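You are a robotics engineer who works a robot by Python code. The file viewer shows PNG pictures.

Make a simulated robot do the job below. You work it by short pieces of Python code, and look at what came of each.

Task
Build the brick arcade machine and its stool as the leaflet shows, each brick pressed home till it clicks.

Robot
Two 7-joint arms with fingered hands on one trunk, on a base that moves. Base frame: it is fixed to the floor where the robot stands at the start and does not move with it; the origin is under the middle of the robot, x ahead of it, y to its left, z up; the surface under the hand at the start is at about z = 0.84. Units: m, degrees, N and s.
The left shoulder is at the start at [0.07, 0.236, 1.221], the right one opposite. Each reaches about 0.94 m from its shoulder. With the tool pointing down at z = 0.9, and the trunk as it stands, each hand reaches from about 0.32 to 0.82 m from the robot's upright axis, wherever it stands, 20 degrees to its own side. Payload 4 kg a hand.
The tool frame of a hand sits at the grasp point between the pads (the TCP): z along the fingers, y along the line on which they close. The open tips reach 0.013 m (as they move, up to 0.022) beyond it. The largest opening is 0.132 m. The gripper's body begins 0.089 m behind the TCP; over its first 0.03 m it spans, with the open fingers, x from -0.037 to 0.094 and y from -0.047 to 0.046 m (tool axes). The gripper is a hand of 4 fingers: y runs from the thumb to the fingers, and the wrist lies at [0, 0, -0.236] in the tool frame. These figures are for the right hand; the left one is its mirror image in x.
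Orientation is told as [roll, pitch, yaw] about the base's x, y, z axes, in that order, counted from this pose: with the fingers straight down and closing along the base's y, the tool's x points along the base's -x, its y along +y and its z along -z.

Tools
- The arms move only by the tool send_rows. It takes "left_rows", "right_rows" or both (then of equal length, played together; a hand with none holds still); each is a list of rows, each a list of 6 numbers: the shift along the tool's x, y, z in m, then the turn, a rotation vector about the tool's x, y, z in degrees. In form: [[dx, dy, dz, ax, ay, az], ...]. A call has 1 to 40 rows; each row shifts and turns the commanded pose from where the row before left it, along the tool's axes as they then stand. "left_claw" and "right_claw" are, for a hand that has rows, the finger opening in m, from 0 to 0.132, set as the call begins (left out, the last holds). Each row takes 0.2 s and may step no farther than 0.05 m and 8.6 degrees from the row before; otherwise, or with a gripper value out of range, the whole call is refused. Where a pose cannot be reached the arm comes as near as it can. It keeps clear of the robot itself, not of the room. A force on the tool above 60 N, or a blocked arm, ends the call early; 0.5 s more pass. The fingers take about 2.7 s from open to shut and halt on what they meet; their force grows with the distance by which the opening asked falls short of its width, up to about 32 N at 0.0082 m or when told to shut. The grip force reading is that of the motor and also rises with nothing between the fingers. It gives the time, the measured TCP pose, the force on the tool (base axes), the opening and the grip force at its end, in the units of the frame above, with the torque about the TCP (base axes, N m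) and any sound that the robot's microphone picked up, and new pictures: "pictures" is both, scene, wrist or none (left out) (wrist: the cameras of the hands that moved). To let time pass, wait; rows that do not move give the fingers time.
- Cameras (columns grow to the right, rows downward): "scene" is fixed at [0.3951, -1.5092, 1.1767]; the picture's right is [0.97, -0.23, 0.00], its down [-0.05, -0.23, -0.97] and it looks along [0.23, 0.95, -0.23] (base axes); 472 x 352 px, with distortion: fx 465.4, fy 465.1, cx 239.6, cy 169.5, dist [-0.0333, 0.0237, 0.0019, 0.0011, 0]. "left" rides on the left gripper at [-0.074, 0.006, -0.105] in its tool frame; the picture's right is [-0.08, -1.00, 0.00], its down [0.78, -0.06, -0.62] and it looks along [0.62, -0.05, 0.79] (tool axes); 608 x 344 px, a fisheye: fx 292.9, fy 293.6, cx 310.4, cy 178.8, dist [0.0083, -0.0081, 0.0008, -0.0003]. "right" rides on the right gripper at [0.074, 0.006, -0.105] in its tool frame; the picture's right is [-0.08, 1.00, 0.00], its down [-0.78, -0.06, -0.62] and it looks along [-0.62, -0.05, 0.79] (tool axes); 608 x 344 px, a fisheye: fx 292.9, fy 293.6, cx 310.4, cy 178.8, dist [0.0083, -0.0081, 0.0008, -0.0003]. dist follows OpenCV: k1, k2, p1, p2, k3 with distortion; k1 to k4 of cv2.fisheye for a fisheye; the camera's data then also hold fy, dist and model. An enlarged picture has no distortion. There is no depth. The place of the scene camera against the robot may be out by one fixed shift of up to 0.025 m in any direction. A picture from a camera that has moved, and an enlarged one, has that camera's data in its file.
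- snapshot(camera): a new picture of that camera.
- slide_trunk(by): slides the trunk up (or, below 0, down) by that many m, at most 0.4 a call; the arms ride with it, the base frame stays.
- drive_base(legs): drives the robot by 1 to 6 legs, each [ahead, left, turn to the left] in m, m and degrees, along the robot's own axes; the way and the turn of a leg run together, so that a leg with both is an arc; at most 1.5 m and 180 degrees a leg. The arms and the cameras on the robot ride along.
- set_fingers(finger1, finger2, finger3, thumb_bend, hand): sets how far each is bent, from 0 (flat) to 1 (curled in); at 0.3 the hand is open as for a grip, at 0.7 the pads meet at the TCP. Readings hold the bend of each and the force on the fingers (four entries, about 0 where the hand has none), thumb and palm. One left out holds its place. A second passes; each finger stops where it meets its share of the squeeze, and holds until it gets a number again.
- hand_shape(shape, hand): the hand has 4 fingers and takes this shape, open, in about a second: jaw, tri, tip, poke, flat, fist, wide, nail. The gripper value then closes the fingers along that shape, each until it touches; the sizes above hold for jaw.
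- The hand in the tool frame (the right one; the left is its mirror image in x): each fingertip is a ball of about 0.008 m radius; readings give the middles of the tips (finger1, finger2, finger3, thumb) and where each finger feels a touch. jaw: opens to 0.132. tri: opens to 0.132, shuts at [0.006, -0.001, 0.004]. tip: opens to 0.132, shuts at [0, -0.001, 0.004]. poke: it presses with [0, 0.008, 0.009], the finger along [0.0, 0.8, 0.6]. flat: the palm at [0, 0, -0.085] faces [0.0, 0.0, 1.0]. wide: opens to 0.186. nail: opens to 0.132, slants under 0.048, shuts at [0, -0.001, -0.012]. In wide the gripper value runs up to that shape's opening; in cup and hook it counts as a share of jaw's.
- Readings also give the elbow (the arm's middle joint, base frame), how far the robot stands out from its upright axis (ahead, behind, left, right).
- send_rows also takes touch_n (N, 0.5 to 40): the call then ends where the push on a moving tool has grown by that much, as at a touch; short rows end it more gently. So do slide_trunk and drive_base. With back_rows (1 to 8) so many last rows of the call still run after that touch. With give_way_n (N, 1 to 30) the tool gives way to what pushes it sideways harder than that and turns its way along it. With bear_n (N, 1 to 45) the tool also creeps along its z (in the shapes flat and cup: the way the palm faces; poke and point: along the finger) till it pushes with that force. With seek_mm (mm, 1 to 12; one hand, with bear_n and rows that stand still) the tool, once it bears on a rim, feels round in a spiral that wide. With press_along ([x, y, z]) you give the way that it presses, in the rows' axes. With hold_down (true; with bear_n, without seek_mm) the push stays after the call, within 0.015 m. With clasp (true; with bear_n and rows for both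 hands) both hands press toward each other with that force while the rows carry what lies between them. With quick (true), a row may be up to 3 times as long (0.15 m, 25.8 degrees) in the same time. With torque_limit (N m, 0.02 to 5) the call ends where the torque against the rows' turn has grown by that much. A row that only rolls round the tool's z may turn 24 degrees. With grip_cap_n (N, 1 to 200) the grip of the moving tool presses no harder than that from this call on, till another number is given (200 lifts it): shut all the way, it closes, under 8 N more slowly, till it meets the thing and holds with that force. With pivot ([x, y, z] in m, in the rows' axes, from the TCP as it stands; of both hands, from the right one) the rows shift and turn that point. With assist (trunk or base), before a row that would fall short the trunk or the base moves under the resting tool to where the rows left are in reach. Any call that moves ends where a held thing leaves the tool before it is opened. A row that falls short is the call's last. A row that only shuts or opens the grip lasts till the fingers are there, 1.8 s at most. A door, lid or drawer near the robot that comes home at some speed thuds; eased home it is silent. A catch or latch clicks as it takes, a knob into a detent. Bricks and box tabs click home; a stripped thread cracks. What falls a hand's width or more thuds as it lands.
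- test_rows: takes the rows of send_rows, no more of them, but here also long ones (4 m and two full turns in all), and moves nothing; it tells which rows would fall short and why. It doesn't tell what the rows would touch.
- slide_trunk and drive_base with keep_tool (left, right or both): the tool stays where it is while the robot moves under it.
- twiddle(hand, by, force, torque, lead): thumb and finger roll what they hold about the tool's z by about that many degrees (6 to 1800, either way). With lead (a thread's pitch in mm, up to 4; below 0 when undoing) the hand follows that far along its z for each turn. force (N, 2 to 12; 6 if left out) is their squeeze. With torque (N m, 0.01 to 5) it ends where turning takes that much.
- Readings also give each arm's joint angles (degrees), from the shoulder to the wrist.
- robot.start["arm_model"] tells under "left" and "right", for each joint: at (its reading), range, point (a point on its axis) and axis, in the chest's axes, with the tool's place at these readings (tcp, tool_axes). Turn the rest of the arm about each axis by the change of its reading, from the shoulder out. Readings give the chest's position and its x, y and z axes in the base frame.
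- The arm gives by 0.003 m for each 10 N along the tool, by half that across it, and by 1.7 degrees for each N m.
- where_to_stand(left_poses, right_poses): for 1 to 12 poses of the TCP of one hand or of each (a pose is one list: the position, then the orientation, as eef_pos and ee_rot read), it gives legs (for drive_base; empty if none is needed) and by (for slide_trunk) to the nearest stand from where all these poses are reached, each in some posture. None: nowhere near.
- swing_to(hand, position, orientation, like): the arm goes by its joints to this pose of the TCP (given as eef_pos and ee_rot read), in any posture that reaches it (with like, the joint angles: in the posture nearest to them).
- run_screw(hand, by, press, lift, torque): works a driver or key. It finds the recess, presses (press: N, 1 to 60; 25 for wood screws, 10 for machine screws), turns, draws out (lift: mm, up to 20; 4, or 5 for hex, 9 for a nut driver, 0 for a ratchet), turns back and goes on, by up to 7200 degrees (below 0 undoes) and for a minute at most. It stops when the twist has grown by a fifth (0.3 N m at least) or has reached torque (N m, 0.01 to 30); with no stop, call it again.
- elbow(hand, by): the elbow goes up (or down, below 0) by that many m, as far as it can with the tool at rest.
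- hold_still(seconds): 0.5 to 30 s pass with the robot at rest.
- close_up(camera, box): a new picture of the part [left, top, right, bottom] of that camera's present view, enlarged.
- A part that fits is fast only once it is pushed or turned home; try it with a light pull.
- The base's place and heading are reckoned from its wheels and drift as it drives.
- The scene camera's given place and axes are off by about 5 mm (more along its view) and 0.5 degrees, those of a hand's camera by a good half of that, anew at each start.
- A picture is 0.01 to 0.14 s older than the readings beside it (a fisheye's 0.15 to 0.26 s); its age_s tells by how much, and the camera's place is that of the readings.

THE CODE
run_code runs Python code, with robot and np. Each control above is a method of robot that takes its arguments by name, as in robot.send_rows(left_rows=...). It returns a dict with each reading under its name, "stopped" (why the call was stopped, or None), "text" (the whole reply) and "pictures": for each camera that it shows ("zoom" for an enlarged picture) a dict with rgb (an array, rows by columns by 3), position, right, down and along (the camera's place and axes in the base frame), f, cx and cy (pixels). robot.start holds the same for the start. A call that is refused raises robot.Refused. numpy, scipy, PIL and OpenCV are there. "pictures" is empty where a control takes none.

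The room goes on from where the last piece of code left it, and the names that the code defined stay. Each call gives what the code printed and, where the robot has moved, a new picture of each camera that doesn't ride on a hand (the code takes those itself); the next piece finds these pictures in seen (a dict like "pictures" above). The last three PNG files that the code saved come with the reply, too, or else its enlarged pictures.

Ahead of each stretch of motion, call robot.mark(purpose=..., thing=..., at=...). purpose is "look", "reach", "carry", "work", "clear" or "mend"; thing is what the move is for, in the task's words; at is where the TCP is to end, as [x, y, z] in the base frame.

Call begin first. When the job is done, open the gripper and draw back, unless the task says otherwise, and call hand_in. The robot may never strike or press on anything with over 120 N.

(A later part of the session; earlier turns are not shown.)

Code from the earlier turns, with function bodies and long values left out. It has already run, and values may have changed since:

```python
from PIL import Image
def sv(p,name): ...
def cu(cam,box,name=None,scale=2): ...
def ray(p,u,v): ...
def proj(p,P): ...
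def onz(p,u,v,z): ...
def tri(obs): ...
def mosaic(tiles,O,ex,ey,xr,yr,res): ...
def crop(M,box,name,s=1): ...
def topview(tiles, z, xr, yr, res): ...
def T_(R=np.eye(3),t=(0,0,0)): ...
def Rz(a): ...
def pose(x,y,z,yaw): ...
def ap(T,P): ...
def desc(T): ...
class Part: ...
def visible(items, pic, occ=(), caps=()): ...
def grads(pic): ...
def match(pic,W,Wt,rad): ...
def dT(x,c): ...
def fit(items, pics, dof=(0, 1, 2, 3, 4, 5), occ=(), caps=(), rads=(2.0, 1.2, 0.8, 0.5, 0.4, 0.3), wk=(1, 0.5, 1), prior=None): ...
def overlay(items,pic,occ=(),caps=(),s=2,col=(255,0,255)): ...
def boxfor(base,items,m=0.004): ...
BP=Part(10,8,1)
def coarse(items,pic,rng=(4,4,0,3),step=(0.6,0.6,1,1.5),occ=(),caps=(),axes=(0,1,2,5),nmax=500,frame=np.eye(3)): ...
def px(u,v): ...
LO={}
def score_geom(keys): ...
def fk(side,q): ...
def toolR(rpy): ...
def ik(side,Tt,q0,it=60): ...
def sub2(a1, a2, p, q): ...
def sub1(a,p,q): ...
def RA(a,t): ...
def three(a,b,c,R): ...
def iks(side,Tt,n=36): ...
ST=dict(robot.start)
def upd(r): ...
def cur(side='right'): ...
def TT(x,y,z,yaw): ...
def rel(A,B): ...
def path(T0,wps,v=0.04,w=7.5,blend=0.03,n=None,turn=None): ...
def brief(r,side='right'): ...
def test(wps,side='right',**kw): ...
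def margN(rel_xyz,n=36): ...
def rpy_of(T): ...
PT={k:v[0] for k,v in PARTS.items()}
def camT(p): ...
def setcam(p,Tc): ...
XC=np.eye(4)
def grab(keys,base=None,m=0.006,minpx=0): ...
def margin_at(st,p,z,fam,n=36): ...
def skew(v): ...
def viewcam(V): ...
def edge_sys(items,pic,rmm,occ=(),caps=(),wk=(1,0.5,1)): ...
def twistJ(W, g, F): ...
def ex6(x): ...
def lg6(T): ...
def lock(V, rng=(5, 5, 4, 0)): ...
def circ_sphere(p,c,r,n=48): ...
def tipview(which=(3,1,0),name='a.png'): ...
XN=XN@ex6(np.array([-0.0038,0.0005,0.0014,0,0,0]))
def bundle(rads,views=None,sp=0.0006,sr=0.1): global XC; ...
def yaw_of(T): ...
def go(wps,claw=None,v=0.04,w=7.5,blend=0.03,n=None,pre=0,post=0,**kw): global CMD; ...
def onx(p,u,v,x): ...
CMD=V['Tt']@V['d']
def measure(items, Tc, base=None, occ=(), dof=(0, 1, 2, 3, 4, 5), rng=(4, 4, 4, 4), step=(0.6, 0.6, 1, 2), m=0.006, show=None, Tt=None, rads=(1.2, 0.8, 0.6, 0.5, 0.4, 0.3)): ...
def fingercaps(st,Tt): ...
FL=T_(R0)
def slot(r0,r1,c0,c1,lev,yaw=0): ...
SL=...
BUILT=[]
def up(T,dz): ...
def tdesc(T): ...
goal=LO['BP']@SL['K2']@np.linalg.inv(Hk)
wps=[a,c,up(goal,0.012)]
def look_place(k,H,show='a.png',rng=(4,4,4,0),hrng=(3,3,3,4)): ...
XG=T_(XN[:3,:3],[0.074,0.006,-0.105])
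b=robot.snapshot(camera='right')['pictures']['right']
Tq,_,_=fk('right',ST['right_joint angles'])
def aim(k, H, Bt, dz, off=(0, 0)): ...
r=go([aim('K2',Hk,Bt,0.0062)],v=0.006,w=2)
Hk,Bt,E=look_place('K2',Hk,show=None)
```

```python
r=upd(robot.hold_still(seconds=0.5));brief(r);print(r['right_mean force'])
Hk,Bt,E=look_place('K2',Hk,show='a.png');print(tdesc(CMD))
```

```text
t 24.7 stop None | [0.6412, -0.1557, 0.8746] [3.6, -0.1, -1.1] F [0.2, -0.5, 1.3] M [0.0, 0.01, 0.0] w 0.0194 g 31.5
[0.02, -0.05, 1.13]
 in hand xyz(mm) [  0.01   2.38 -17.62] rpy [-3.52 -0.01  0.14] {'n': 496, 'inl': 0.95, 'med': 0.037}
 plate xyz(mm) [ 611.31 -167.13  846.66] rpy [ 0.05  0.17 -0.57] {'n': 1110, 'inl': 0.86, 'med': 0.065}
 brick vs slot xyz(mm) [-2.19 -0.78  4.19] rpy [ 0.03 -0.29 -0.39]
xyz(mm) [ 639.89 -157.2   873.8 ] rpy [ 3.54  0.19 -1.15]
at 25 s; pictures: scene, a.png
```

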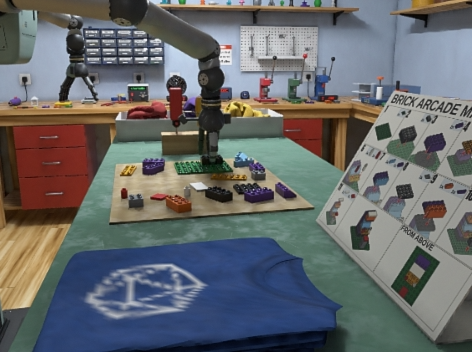

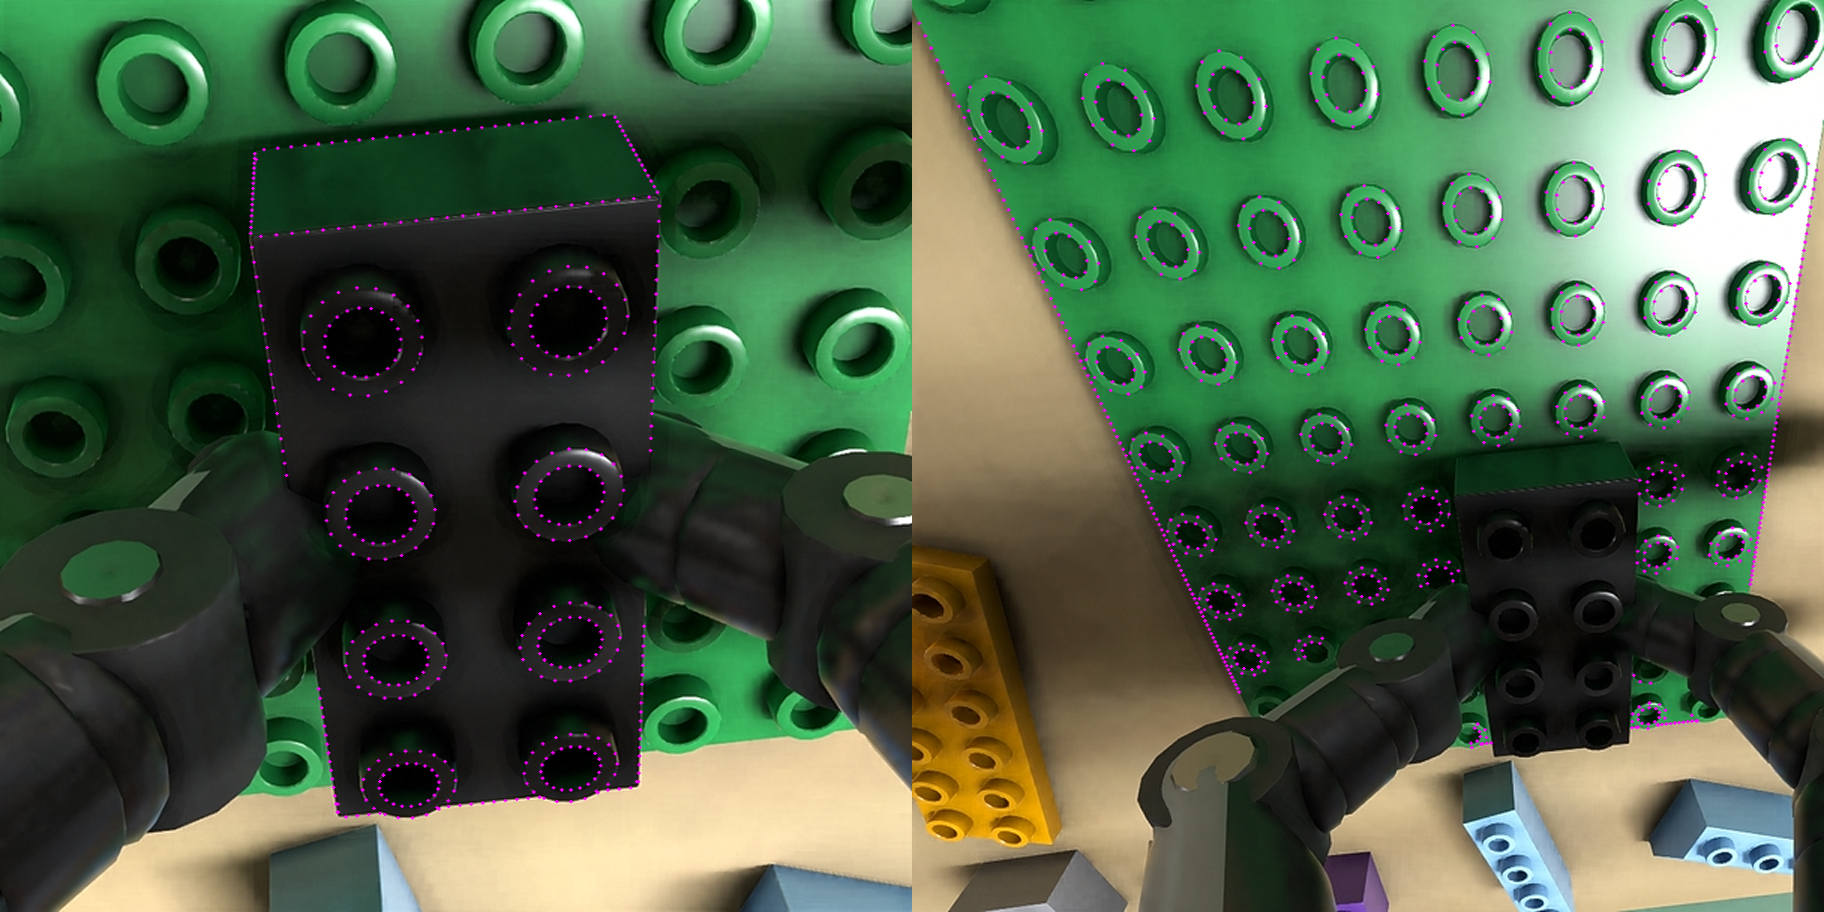

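```python
r=go([aim('K2',Hk,Bt,0.0064)],n=2,post=3);print(r['right_mean force'])
Hk,Bt,E=look_place('K2',Hk,show='a.png');print(tdesc(CMD))
```

```text
t 25.8 stop None | [0.6428, -0.1568, 0.8761] [3.5, 0.3, -0.5] F [-0.4, -1.3, -0.4] M [-0.03, 0.02, 0.0] w 0.0196 g 32.3
   > right joints allow a turn about the tool's z of: [150.0, -240.0]
[0.06, -0.07, 0.24]
 in hand xyz(mm) [  0.02   2.37 -17.57] rpy [-3.72 -0.02  0.19] {'n': 495, 'inl': 0.95, 'med': 0.038}
 plate xyz(mm) [ 610.37 -168.92  845.87] rpy [-0.07  0.02 -0.48] {'n': 1111, 'inl': 0.85, 'med': 0.067}
 brick vs slot xyz(mm) [ 0.26 -0.18  6.47] rpy [-0.15  0.24  0.16]
xyz(mm) [ 642.22 -156.44  876.  ] rpy [ 3.51  0.49 -0.75]
at 26 s; pictures: scene, a.png
```

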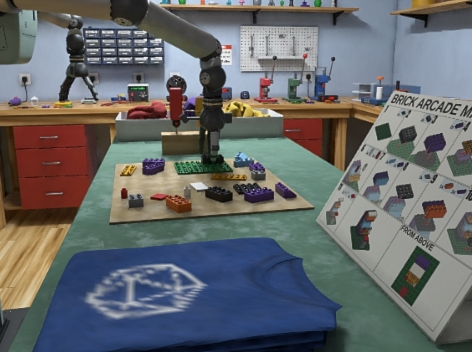

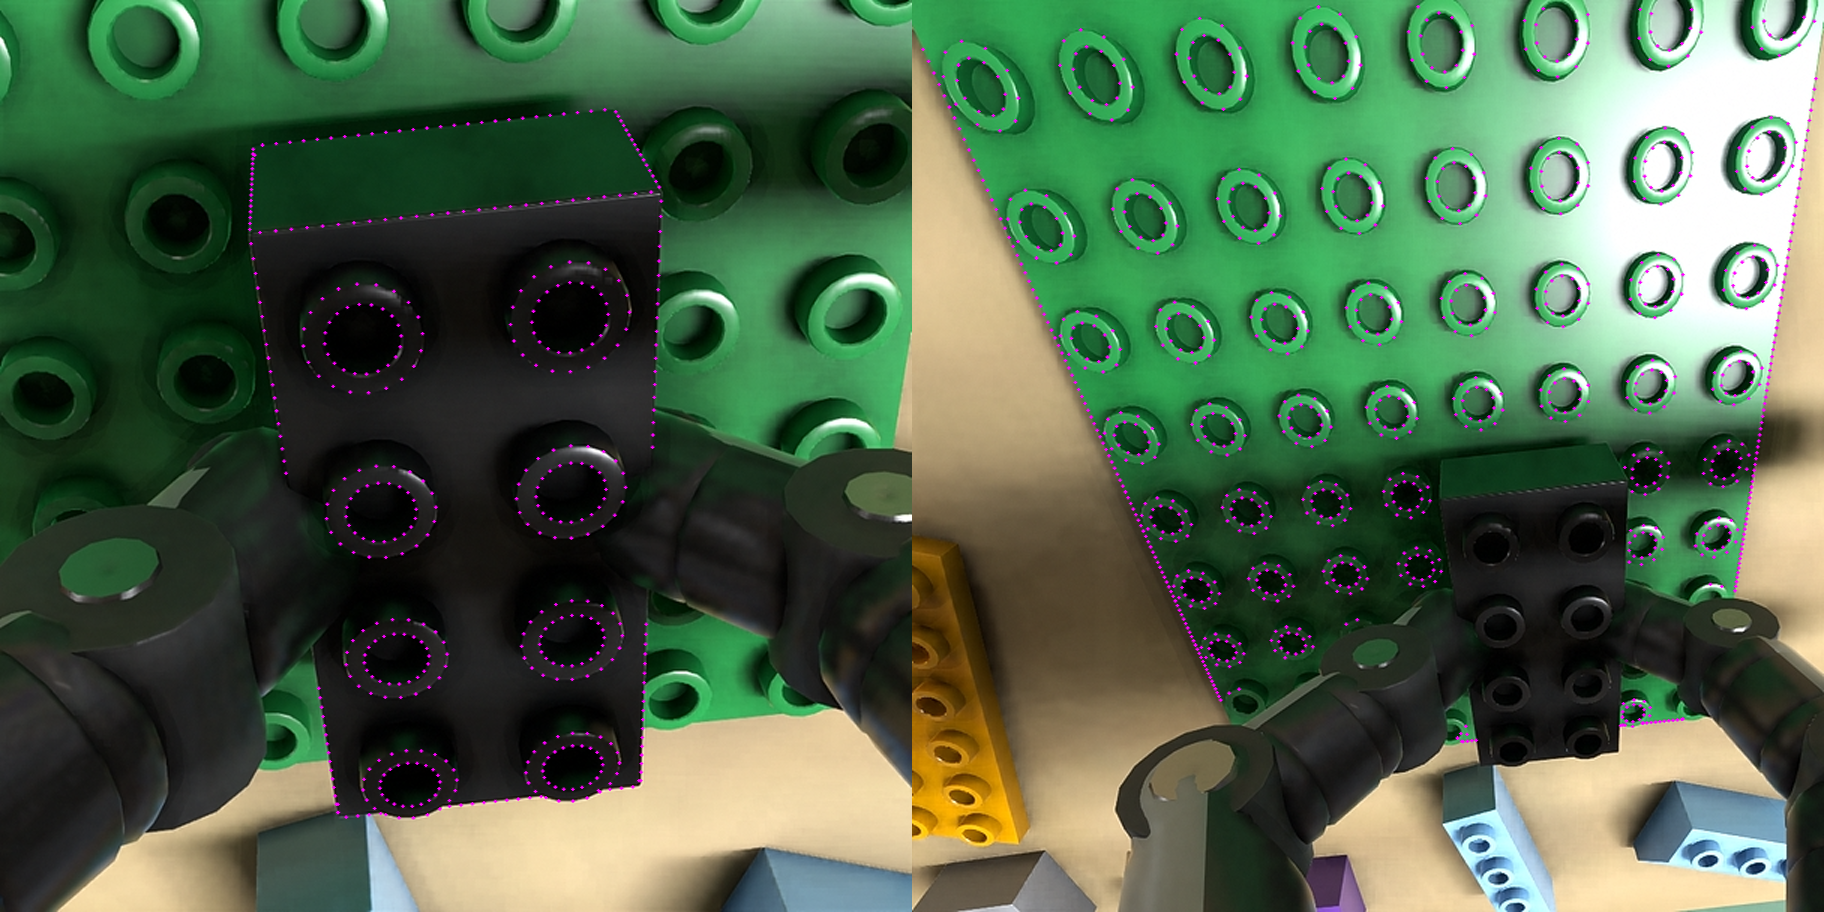

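```python
robot.mark(purpose='work',thing='first black brick',at=aim('K2',Hk,Bt,0)[:3,3].tolist())
r=go([aim('K2',Hk,Bt,-0.002)],n=5,post=3);print(r['right_mean force'],r['right_finger forces'],r['right_fingertips'])
Hk,Bt,E=look_place('K2',Hk,show='a.png');print(tdesc(CMD))
z=cu('scene',[170,130,249,189],'b.png',2.5)
```

```text
t 27.5 stop None | [0.6415, -0.1551, 0.8705] [3.5, 0.3, -0.5] F [-0.4, -0.2, 4.3] M [-0.05, 0.03, -0.05] w 0.0197 g 32.4
   > right joints allow a turn about the tool's z of: [150.0, -240.0]
[-0.04, -0.87, 4.34] [0.0, 0.0, 0.1, 0.0, 0.0, 0.0] [[0.023, 0.0784, 0.0031], [-0.0002, 0.02, 0.0053], [-0.0233, 0.0778, 0.0042], [-0.0002, -0.015, 0.0025]]
 in hand xyz(mm) [  0.86   2.71 -14.92] rpy [-3.96 -0.39  0.12] {'n': 497, 'inl': 0.95, 'med': 0.04}
 plate xyz(mm) [ 610.16 -167.26  846.07] rpy [-0.05  0.05 -0.46] {'n': 1103, 'inl': 0.85, 'med': 0.068}
 brick vs slot xyz(mm) [0.02 0.02 3.33] rpy [-0.4  -0.15  0.06]
xyz(mm) [ 641.85 -156.31  867.52] rpy [ 3.65  0.24 -0.92]
at 28 s; pictures: scene, a.png, b.png
```

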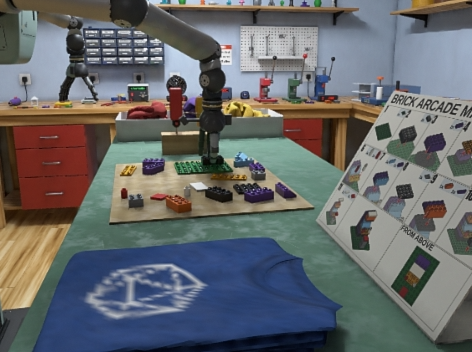

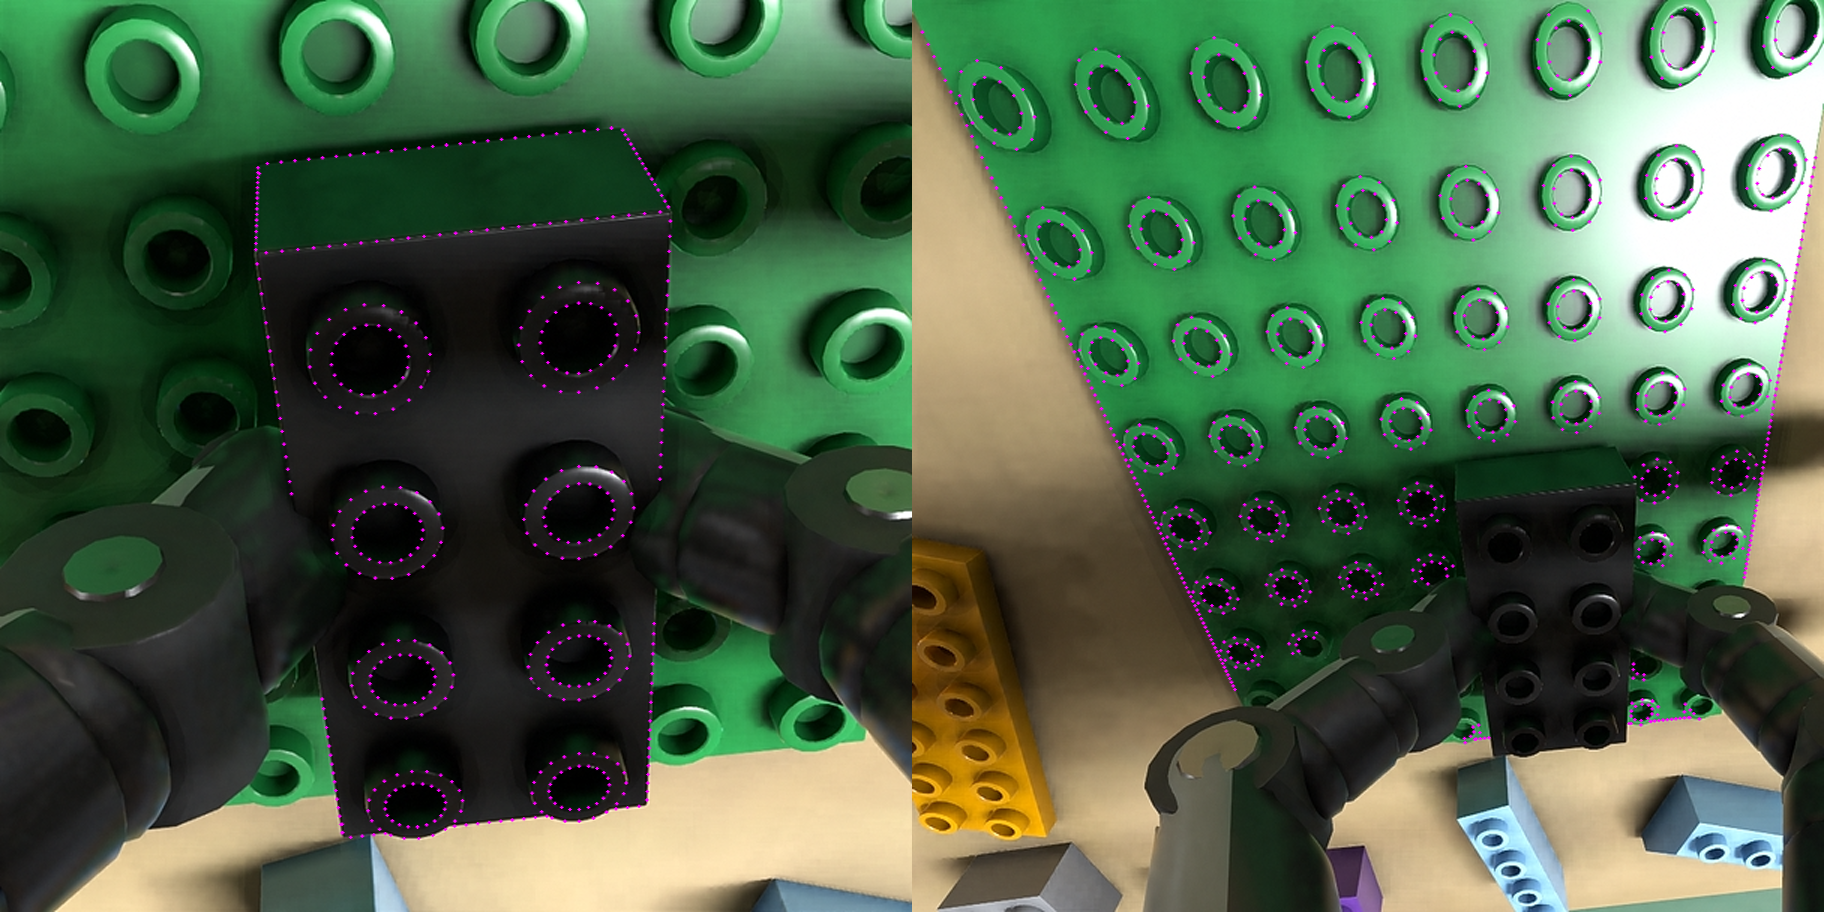

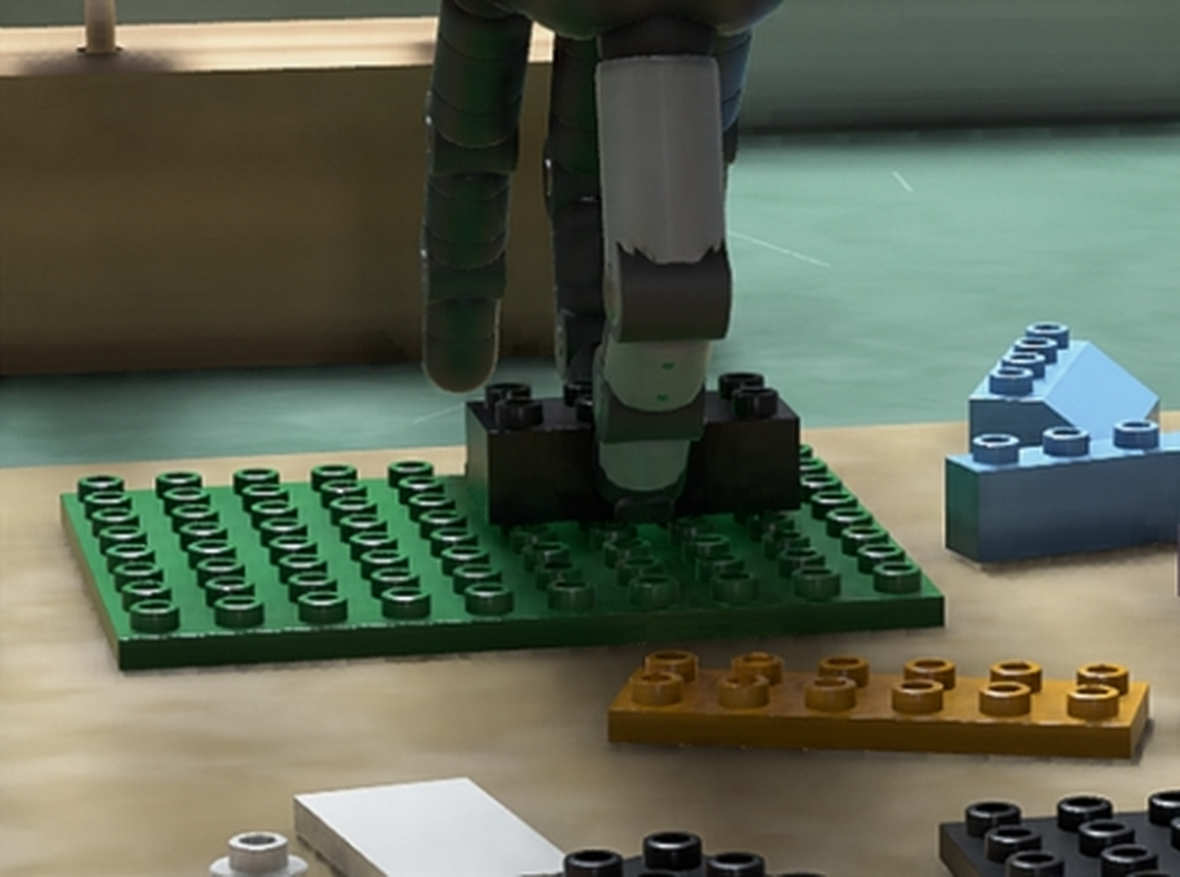

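```python
for cap in (16,8):
    r=upd(robot.send_rows(right_rows=[[0]*6]*3,grip_cap_n=cap));brief(r);print(r['right_mean force'],r['right_finger forces'],r['right_fingertips'],r.get('right_touch'))
Hk,Bt,E=look_place('K2',Hk,show='a.png')
```

```text
t 28.6 stop None | [0.6424, -0.1555, 0.8703] [3.5, -0.1, -0.7] F [-0.3, 0.7, 4.0] M [0.02, 0.03, -0.03] w 0.0195 g 16.5
   > right joints allow a turn about the tool's z of: [150.0, -240.0]
[-0.35, -0.27, 4.85] [0.0, 16.1, 0.1, 0.1, 16.5, 0.1] [[0.023, 0.0784, 0.0031], [0.0006, 0.0212, 0.0061], [-0.0233, 0.0778, 0.0042], [-0.0002, -0.0158, 0.0029]] [None, [-0.0002, 0.0194, 0.0045], None, [-0.0003, -0.0118, 0.0032]]
t 29.8 stop None | [0.6413, -0.1565, 0.8723] [3.5, -0.1, -0.7] F [-0.4, -1.4, 8.5] M [-0.03, 0.03, 0.01] w 0.0214 g 7.9
   > right joints allow a turn about the tool's z of: [150.0, -240.0]
[-0.66, -0.31, 7.34] [0.0, 0.0, 0.0, 0.0, 0.0, 0.1] [[0.023, 0.0784, 0.0031], [0.0001, 0.0211, 0.0053], [-0.0233, 0.0778, 0.0042], [0.0003, -0.0174, 0.0029]] None
 in hand xyz(mm) [  0.66   2.78 -17.09] rpy [-4.62  0.41 -0.12] {'n': 502, 'inl': 0.94, 'med': 0.036}
 plate xyz(mm) [ 609.69 -168.22  846.5 ] rpy [ 0.16  0.08 -0.8 ] {'n': 1114, 'inl': 0.85, 'med': 0.068}
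 brick vs slot xyz(mm) [0.12 0.   2.51] rpy [-1.28  0.23 -0.  ]
at 30 s; pictures: scene, a.png
```

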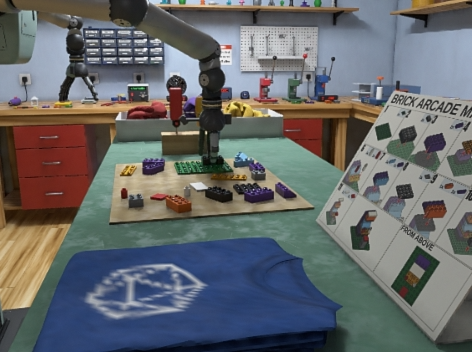

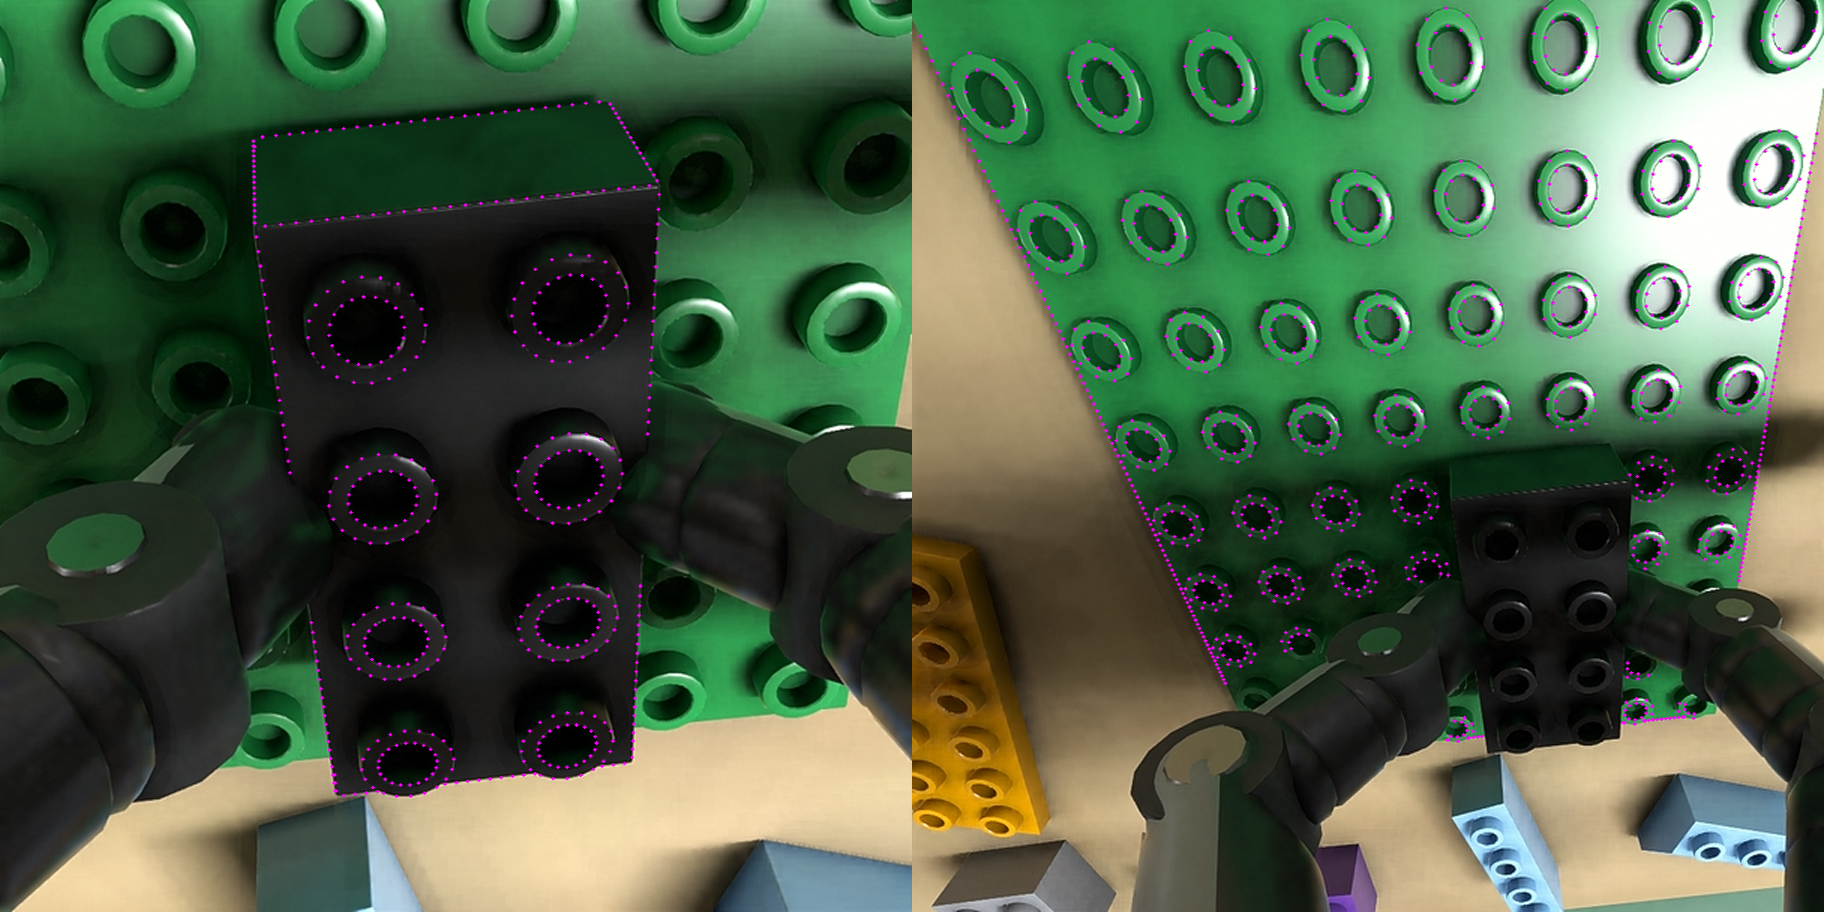

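```python
r=go([up(CMD,-0.007)],n=5,post=3,grip_cap_n=16);print(r['right_mean force'],r['right_finger forces'],r['right_fingertips'],r.get('right_touch'))
Hk,Bt,E=look_place('K2',Hk,show='a.png',hrng=(3,3,5,3))
z=cu('scene',[170,130,249,189],'b.png',2.5)
```

```text
t 31.5 stop None | [0.6443, -0.156, 0.8681] [3.3, -0.2, -0.6] F [0.2, -2.0, 13.7] M [-0.09, -0.04, -0.08] w 0.0217 g 15.8
   > right joints allow a turn about the tool's z of: [150.0, -240.0]
[0.99, -2.27, 14.0] [0.0, 0.0, 0.1, 0.1, 0.1, 0.0] [[0.0239, 0.0766, 0.0031], [0.0001, 0.0219, 0.0067], [-0.0231, 0.0782, 0.0025], [0.0001, -0.0154, 0.0009]] None
 in hand xyz(mm) [ -0.54   3.63 -11.26] rpy [-8.5   0.32  0.36] {'n': 550, 'inl': 0.93, 'med': 0.038}
 plate xyz(mm) [ 611.59 -167.52  846.41] rpy [ 0.09  0.13 -0.56] {'n': 1096, 'inl': 0.86, 'med': 0.069}
 brick vs slot xyz(mm) [0.08 0.12 4.3 ] rpy [-5.29 -0.03  0.34]
at 32 s; pictures: scene, a.png, b.png
```

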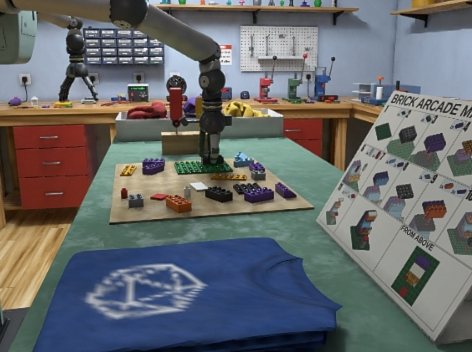

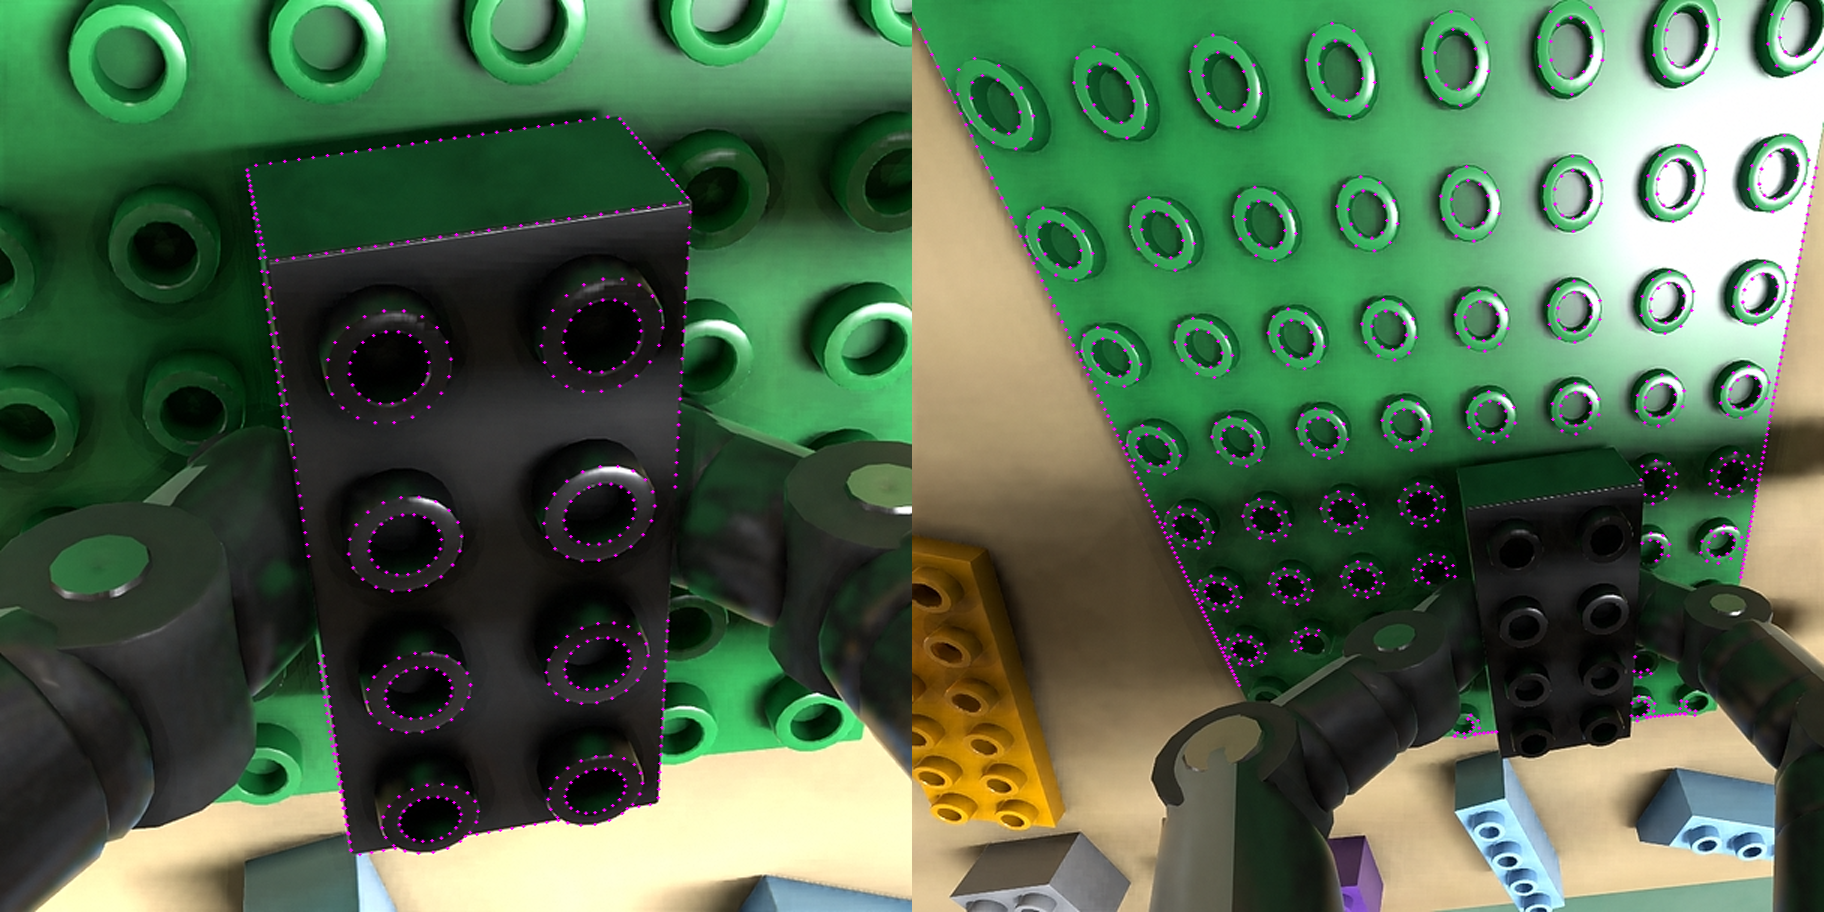

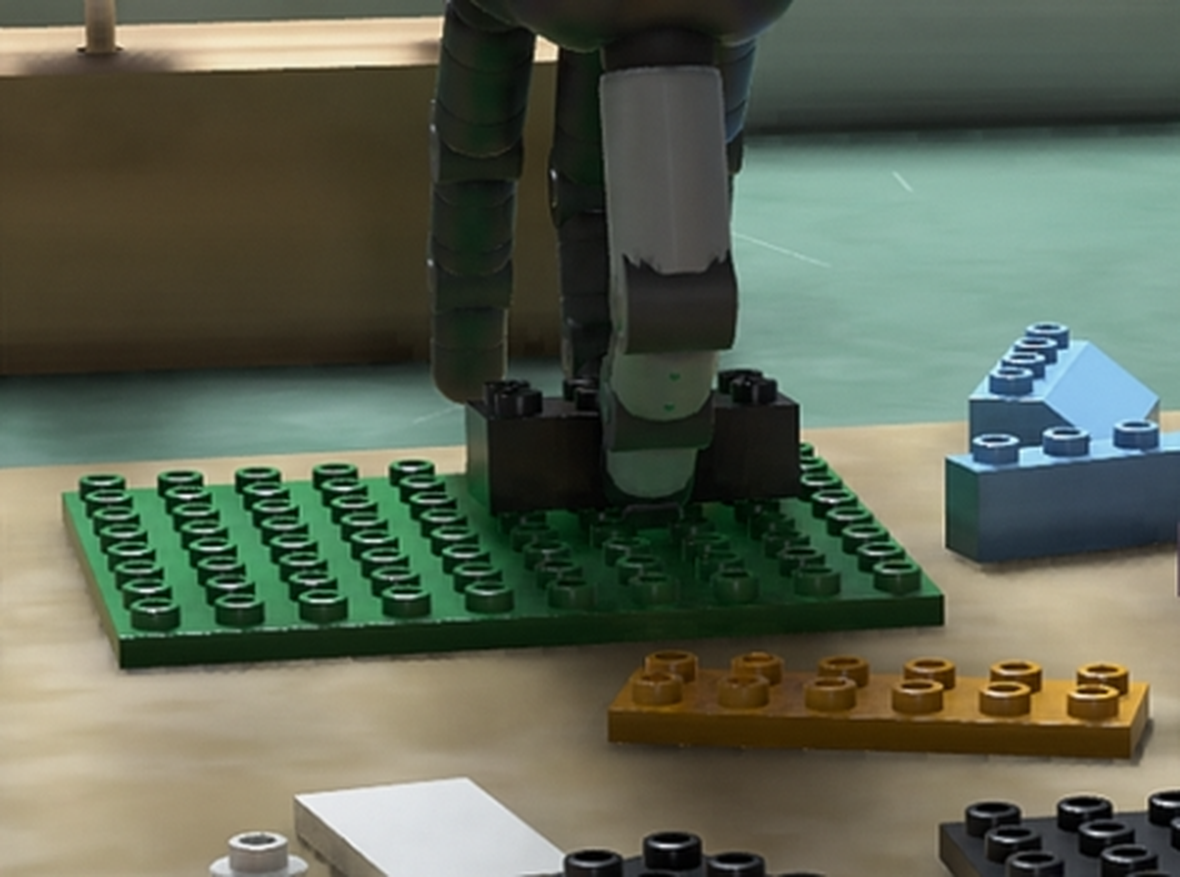

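```python
robot.mark(purpose='mend',thing='first black brick',at=[0.642,-0.152,0.897])
r=go([up(CMD,0.0085)],n=2,post=2,claw=0.042);print(r['right_mean force'],r['right_finger forces'],r['right_fingertips'])
S=LO['BP']@SL['K2']
tgt=TT(S[0,3]+0.001,S[1,3]+0.0005,S[2,3]+0.0233+0.013+0.006,yaw_of(S))
r=go([up(CMD,0.012),tgt],v=0.01,w=2,post=2);print(r['right_fingertips'])
Hk=np.linalg.inv(cur())@S@T_(t=(0,0,0.003))
Hk,Bt,E=look_place('K2',Hk,show='a.png',hrng=(4,4,4,3))
z=cu('scene',[170,130,249,189],'b.png',2.5)
```

```text
t 32.7 stop None | [0.6414, -0.1555, 0.871] [3.4, 0.0, -0.6] F [0.0, 0.7, 1.0] M [-0.04, 0.01, -0.03] w 0.0419 g 0.1
   > right joints allow a turn about the tool's z of: [150.0, -240.0]
[0.27, 0.27, 2.18] [0.0, 0.0, 0.0, 0.1, 0.1, 0.0] [[0.0233, 0.1009, -0.0106], [-0.0004, 0.0291, 0.0051], [-0.023, 0.1024, -0.0119], [0.0008, -0.0297, 0.0034]]
t 34.1 stop None | [0.6419, -0.151, 0.8966] [0.2, -0.3, -0.6] F [-0.9, 0.3, -0.3] M [0.0, 0.03, -0.02] w 0.0414 g 0.0
   > right joints allow a turn about the tool's z of: [140.0, -240.0]
[[0.0232, 0.103, -0.0116], [-0.0004, 0.0291, 0.0051], [-0.023, 0.1027, -0.0118], [-0.0007, -0.0309, 0.0034]]
 in hand xyz(mm) [ -0.13  -1.63 -40.81] rpy [-0.69  0.27 -0.04] {'n': 532, 'inl': 0.96, 'med': 0.035}
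 plate xyz(mm) [ 609.72 -168.08  845.53] rpy [ 0.12  0.15 -0.68] {'n': 1254, 'inl': 0.87, 'med': 0.059}
 brick vs slot xyz(mm) [ 0.03 -0.01  3.9 ] rpy [-0.62 -0.18  0.04]
at 34 s; pictures: scene, a.png, b.png
```

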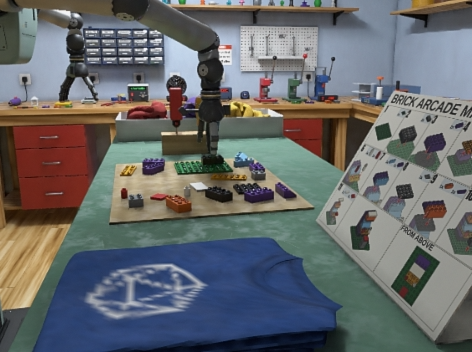

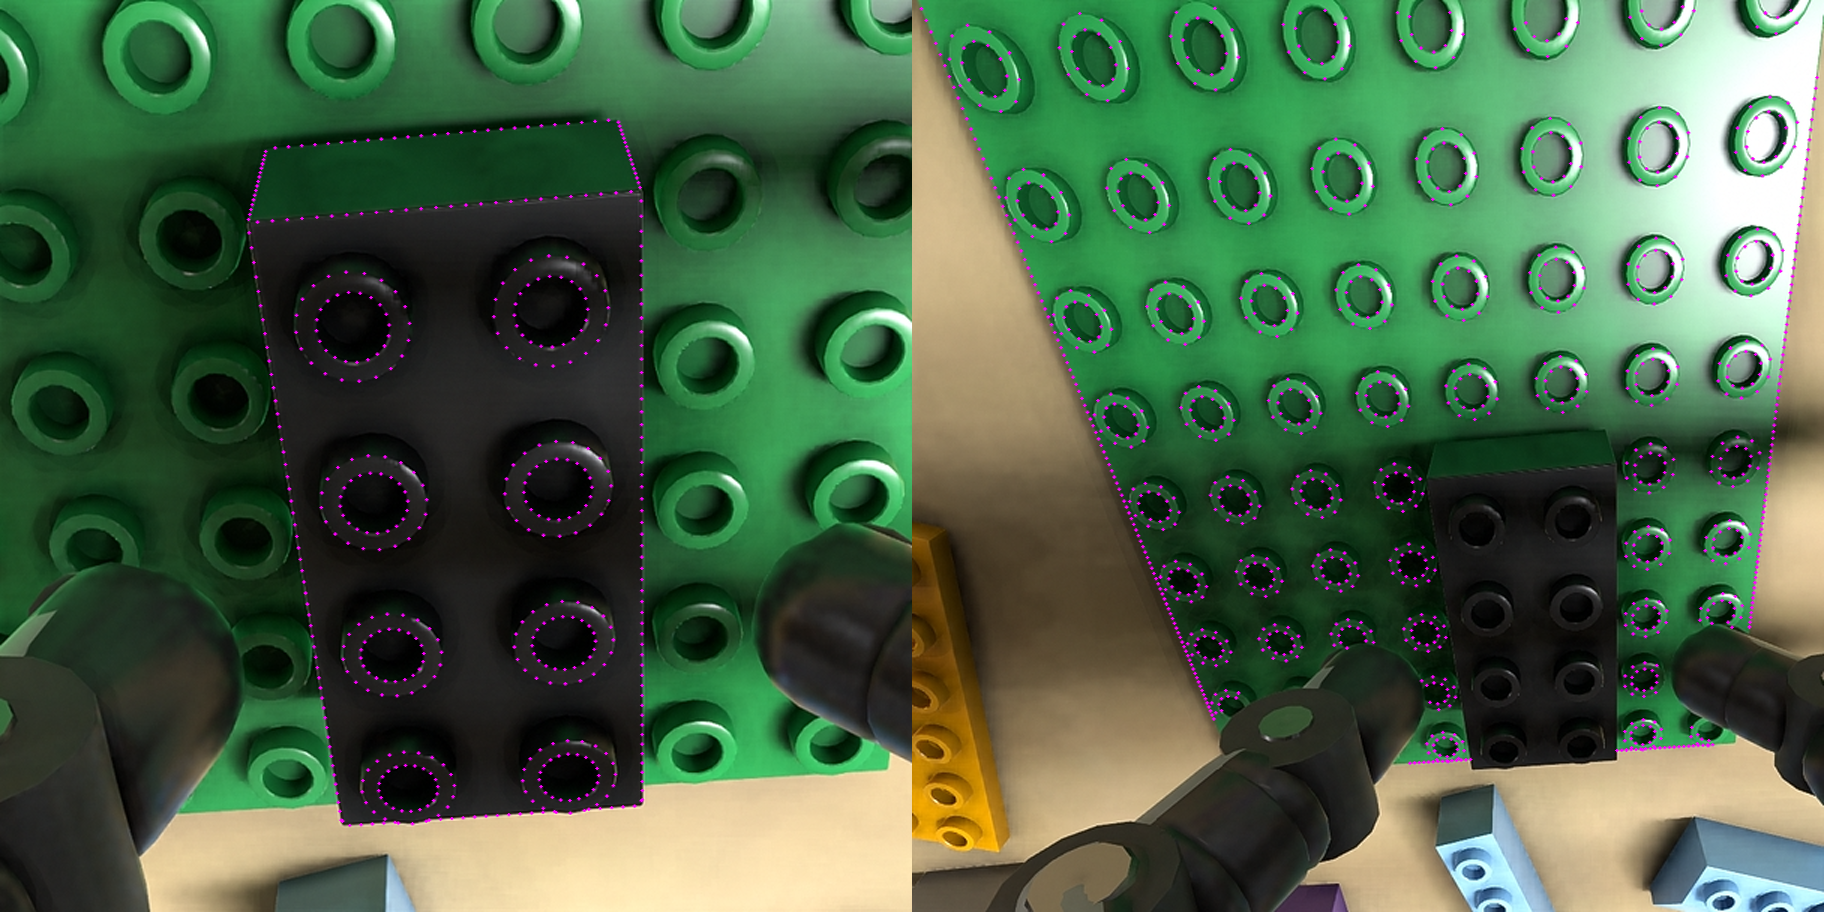

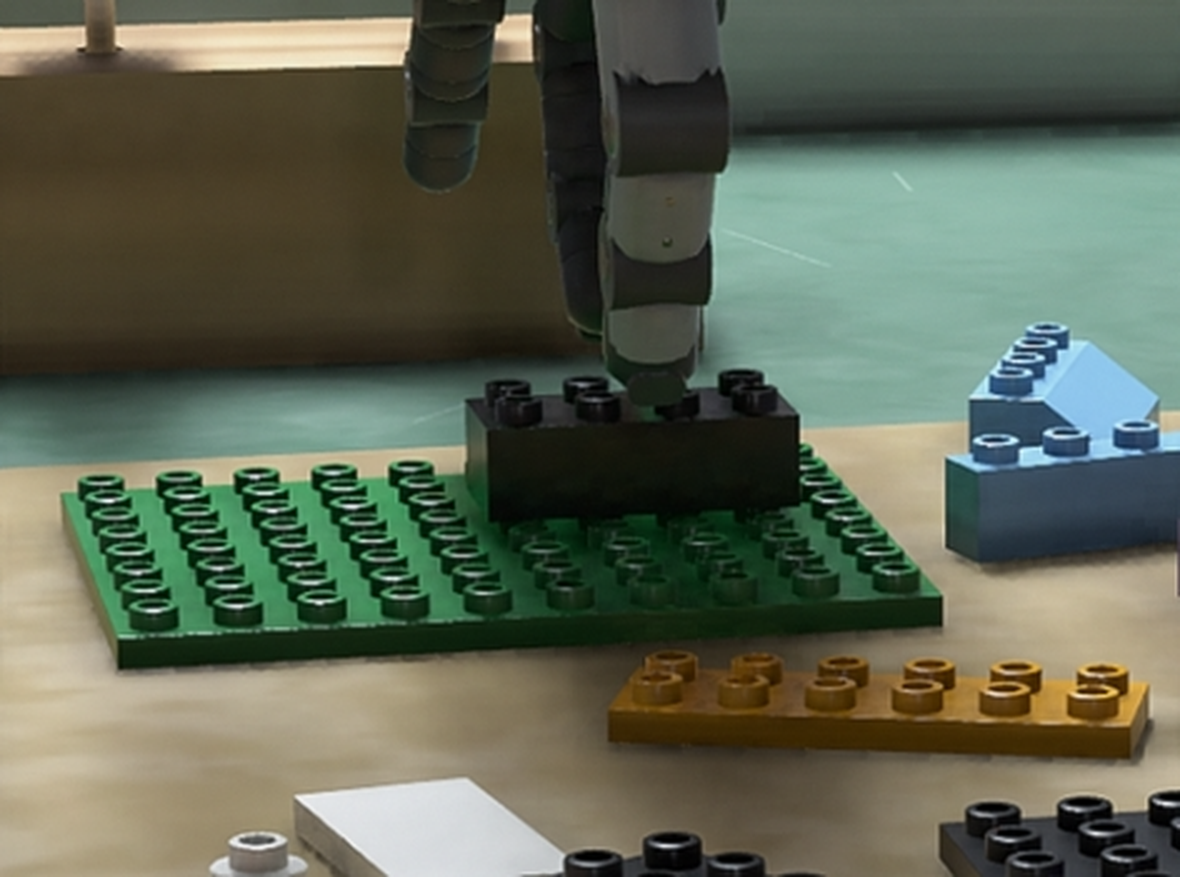

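```python
robot.mark(purpose='work',thing='first black brick',at=[0.642,-0.152,0.888])
r=go([up(CMD,-0.002)],n=4,claw=0.002);print(r['right_fingertips'])
r=upd(robot.send_rows(right_rows=[[0]*6]*2,bear_n=25));brief(r);print(r['right_mean force'],r['right_finger forces'],r['right_fingertips'],r.get('right_touch'));print([k for k in r if not k.startswith(('left','right'))])
Hk=np.linalg.inv(cur())@S@T_(t=(0,0,0.002))
Hk,Bt,E=look_place('K2',Hk,show='a.png',hrng=(4,4,4,3))
z=cu('scene',[170,130,249,189],'b.png',2.5)
```

```text
t 36.8 stop None | [0.6417, -0.15, 0.8952] [0.2, -0.3, -0.6] F [0.7, 0.4, -0.3] M [-0.02, 0.0, 0.0] w 0.0 g 16.2
   > right joints allow a turn about the tool's z of: [140.0, -240.0]
[[0.0231, 0.09, -0.0018], [0.0, 0.0059, 0.0045], [-0.0229, 0.0898, -0.0012], [0.0002, -0.005, 0.0033]]
t 37.7 stop None | [0.6431, -0.1501, 0.8826] [0.2, -0.2, -0.6] F [-0.9, -0.4, 0.0] M [0.0, 0.01, 0.06] w 0.0 g 16.3
   > right joints allow a turn about the tool's z of: [140.0, -240.0]
[0.21, -0.85, 2.98] [0.1, 0.0, 0.1, 0.1, 0.1, 0.0] [[0.0225, 0.0798, 0.0027], [0.0003, 0.0068, 0.0059], [-0.0226, 0.0808, 0.0037], [-0.0008, 0.0018, -0.0017]] None
['stopped', 'text', 'time', 'trunk travel left (down, up)', 'robot x, y, heading', 'stands out', 'chest position', 'chest axes', 'pictures']
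 in hand xyz(mm) [  2.37   1.81 -29.16] rpy [-1.36 -0.47 -1.61] {'n': 298, 'inl': 0.3, 'med': 0.099}
 plate xyz(mm) [ 608.91 -163.27  843.53] rpy [ 0.   -0.99 -0.25] {'n': 1146, 'inl': 0.12, 'med': 0.2}
 brick vs slot xyz(mm) [ 4.78 -0.78  2.89] rpy [-1.19  0.33 -1.96]
at 41 s; pictures: scene, a.png, b.png
```

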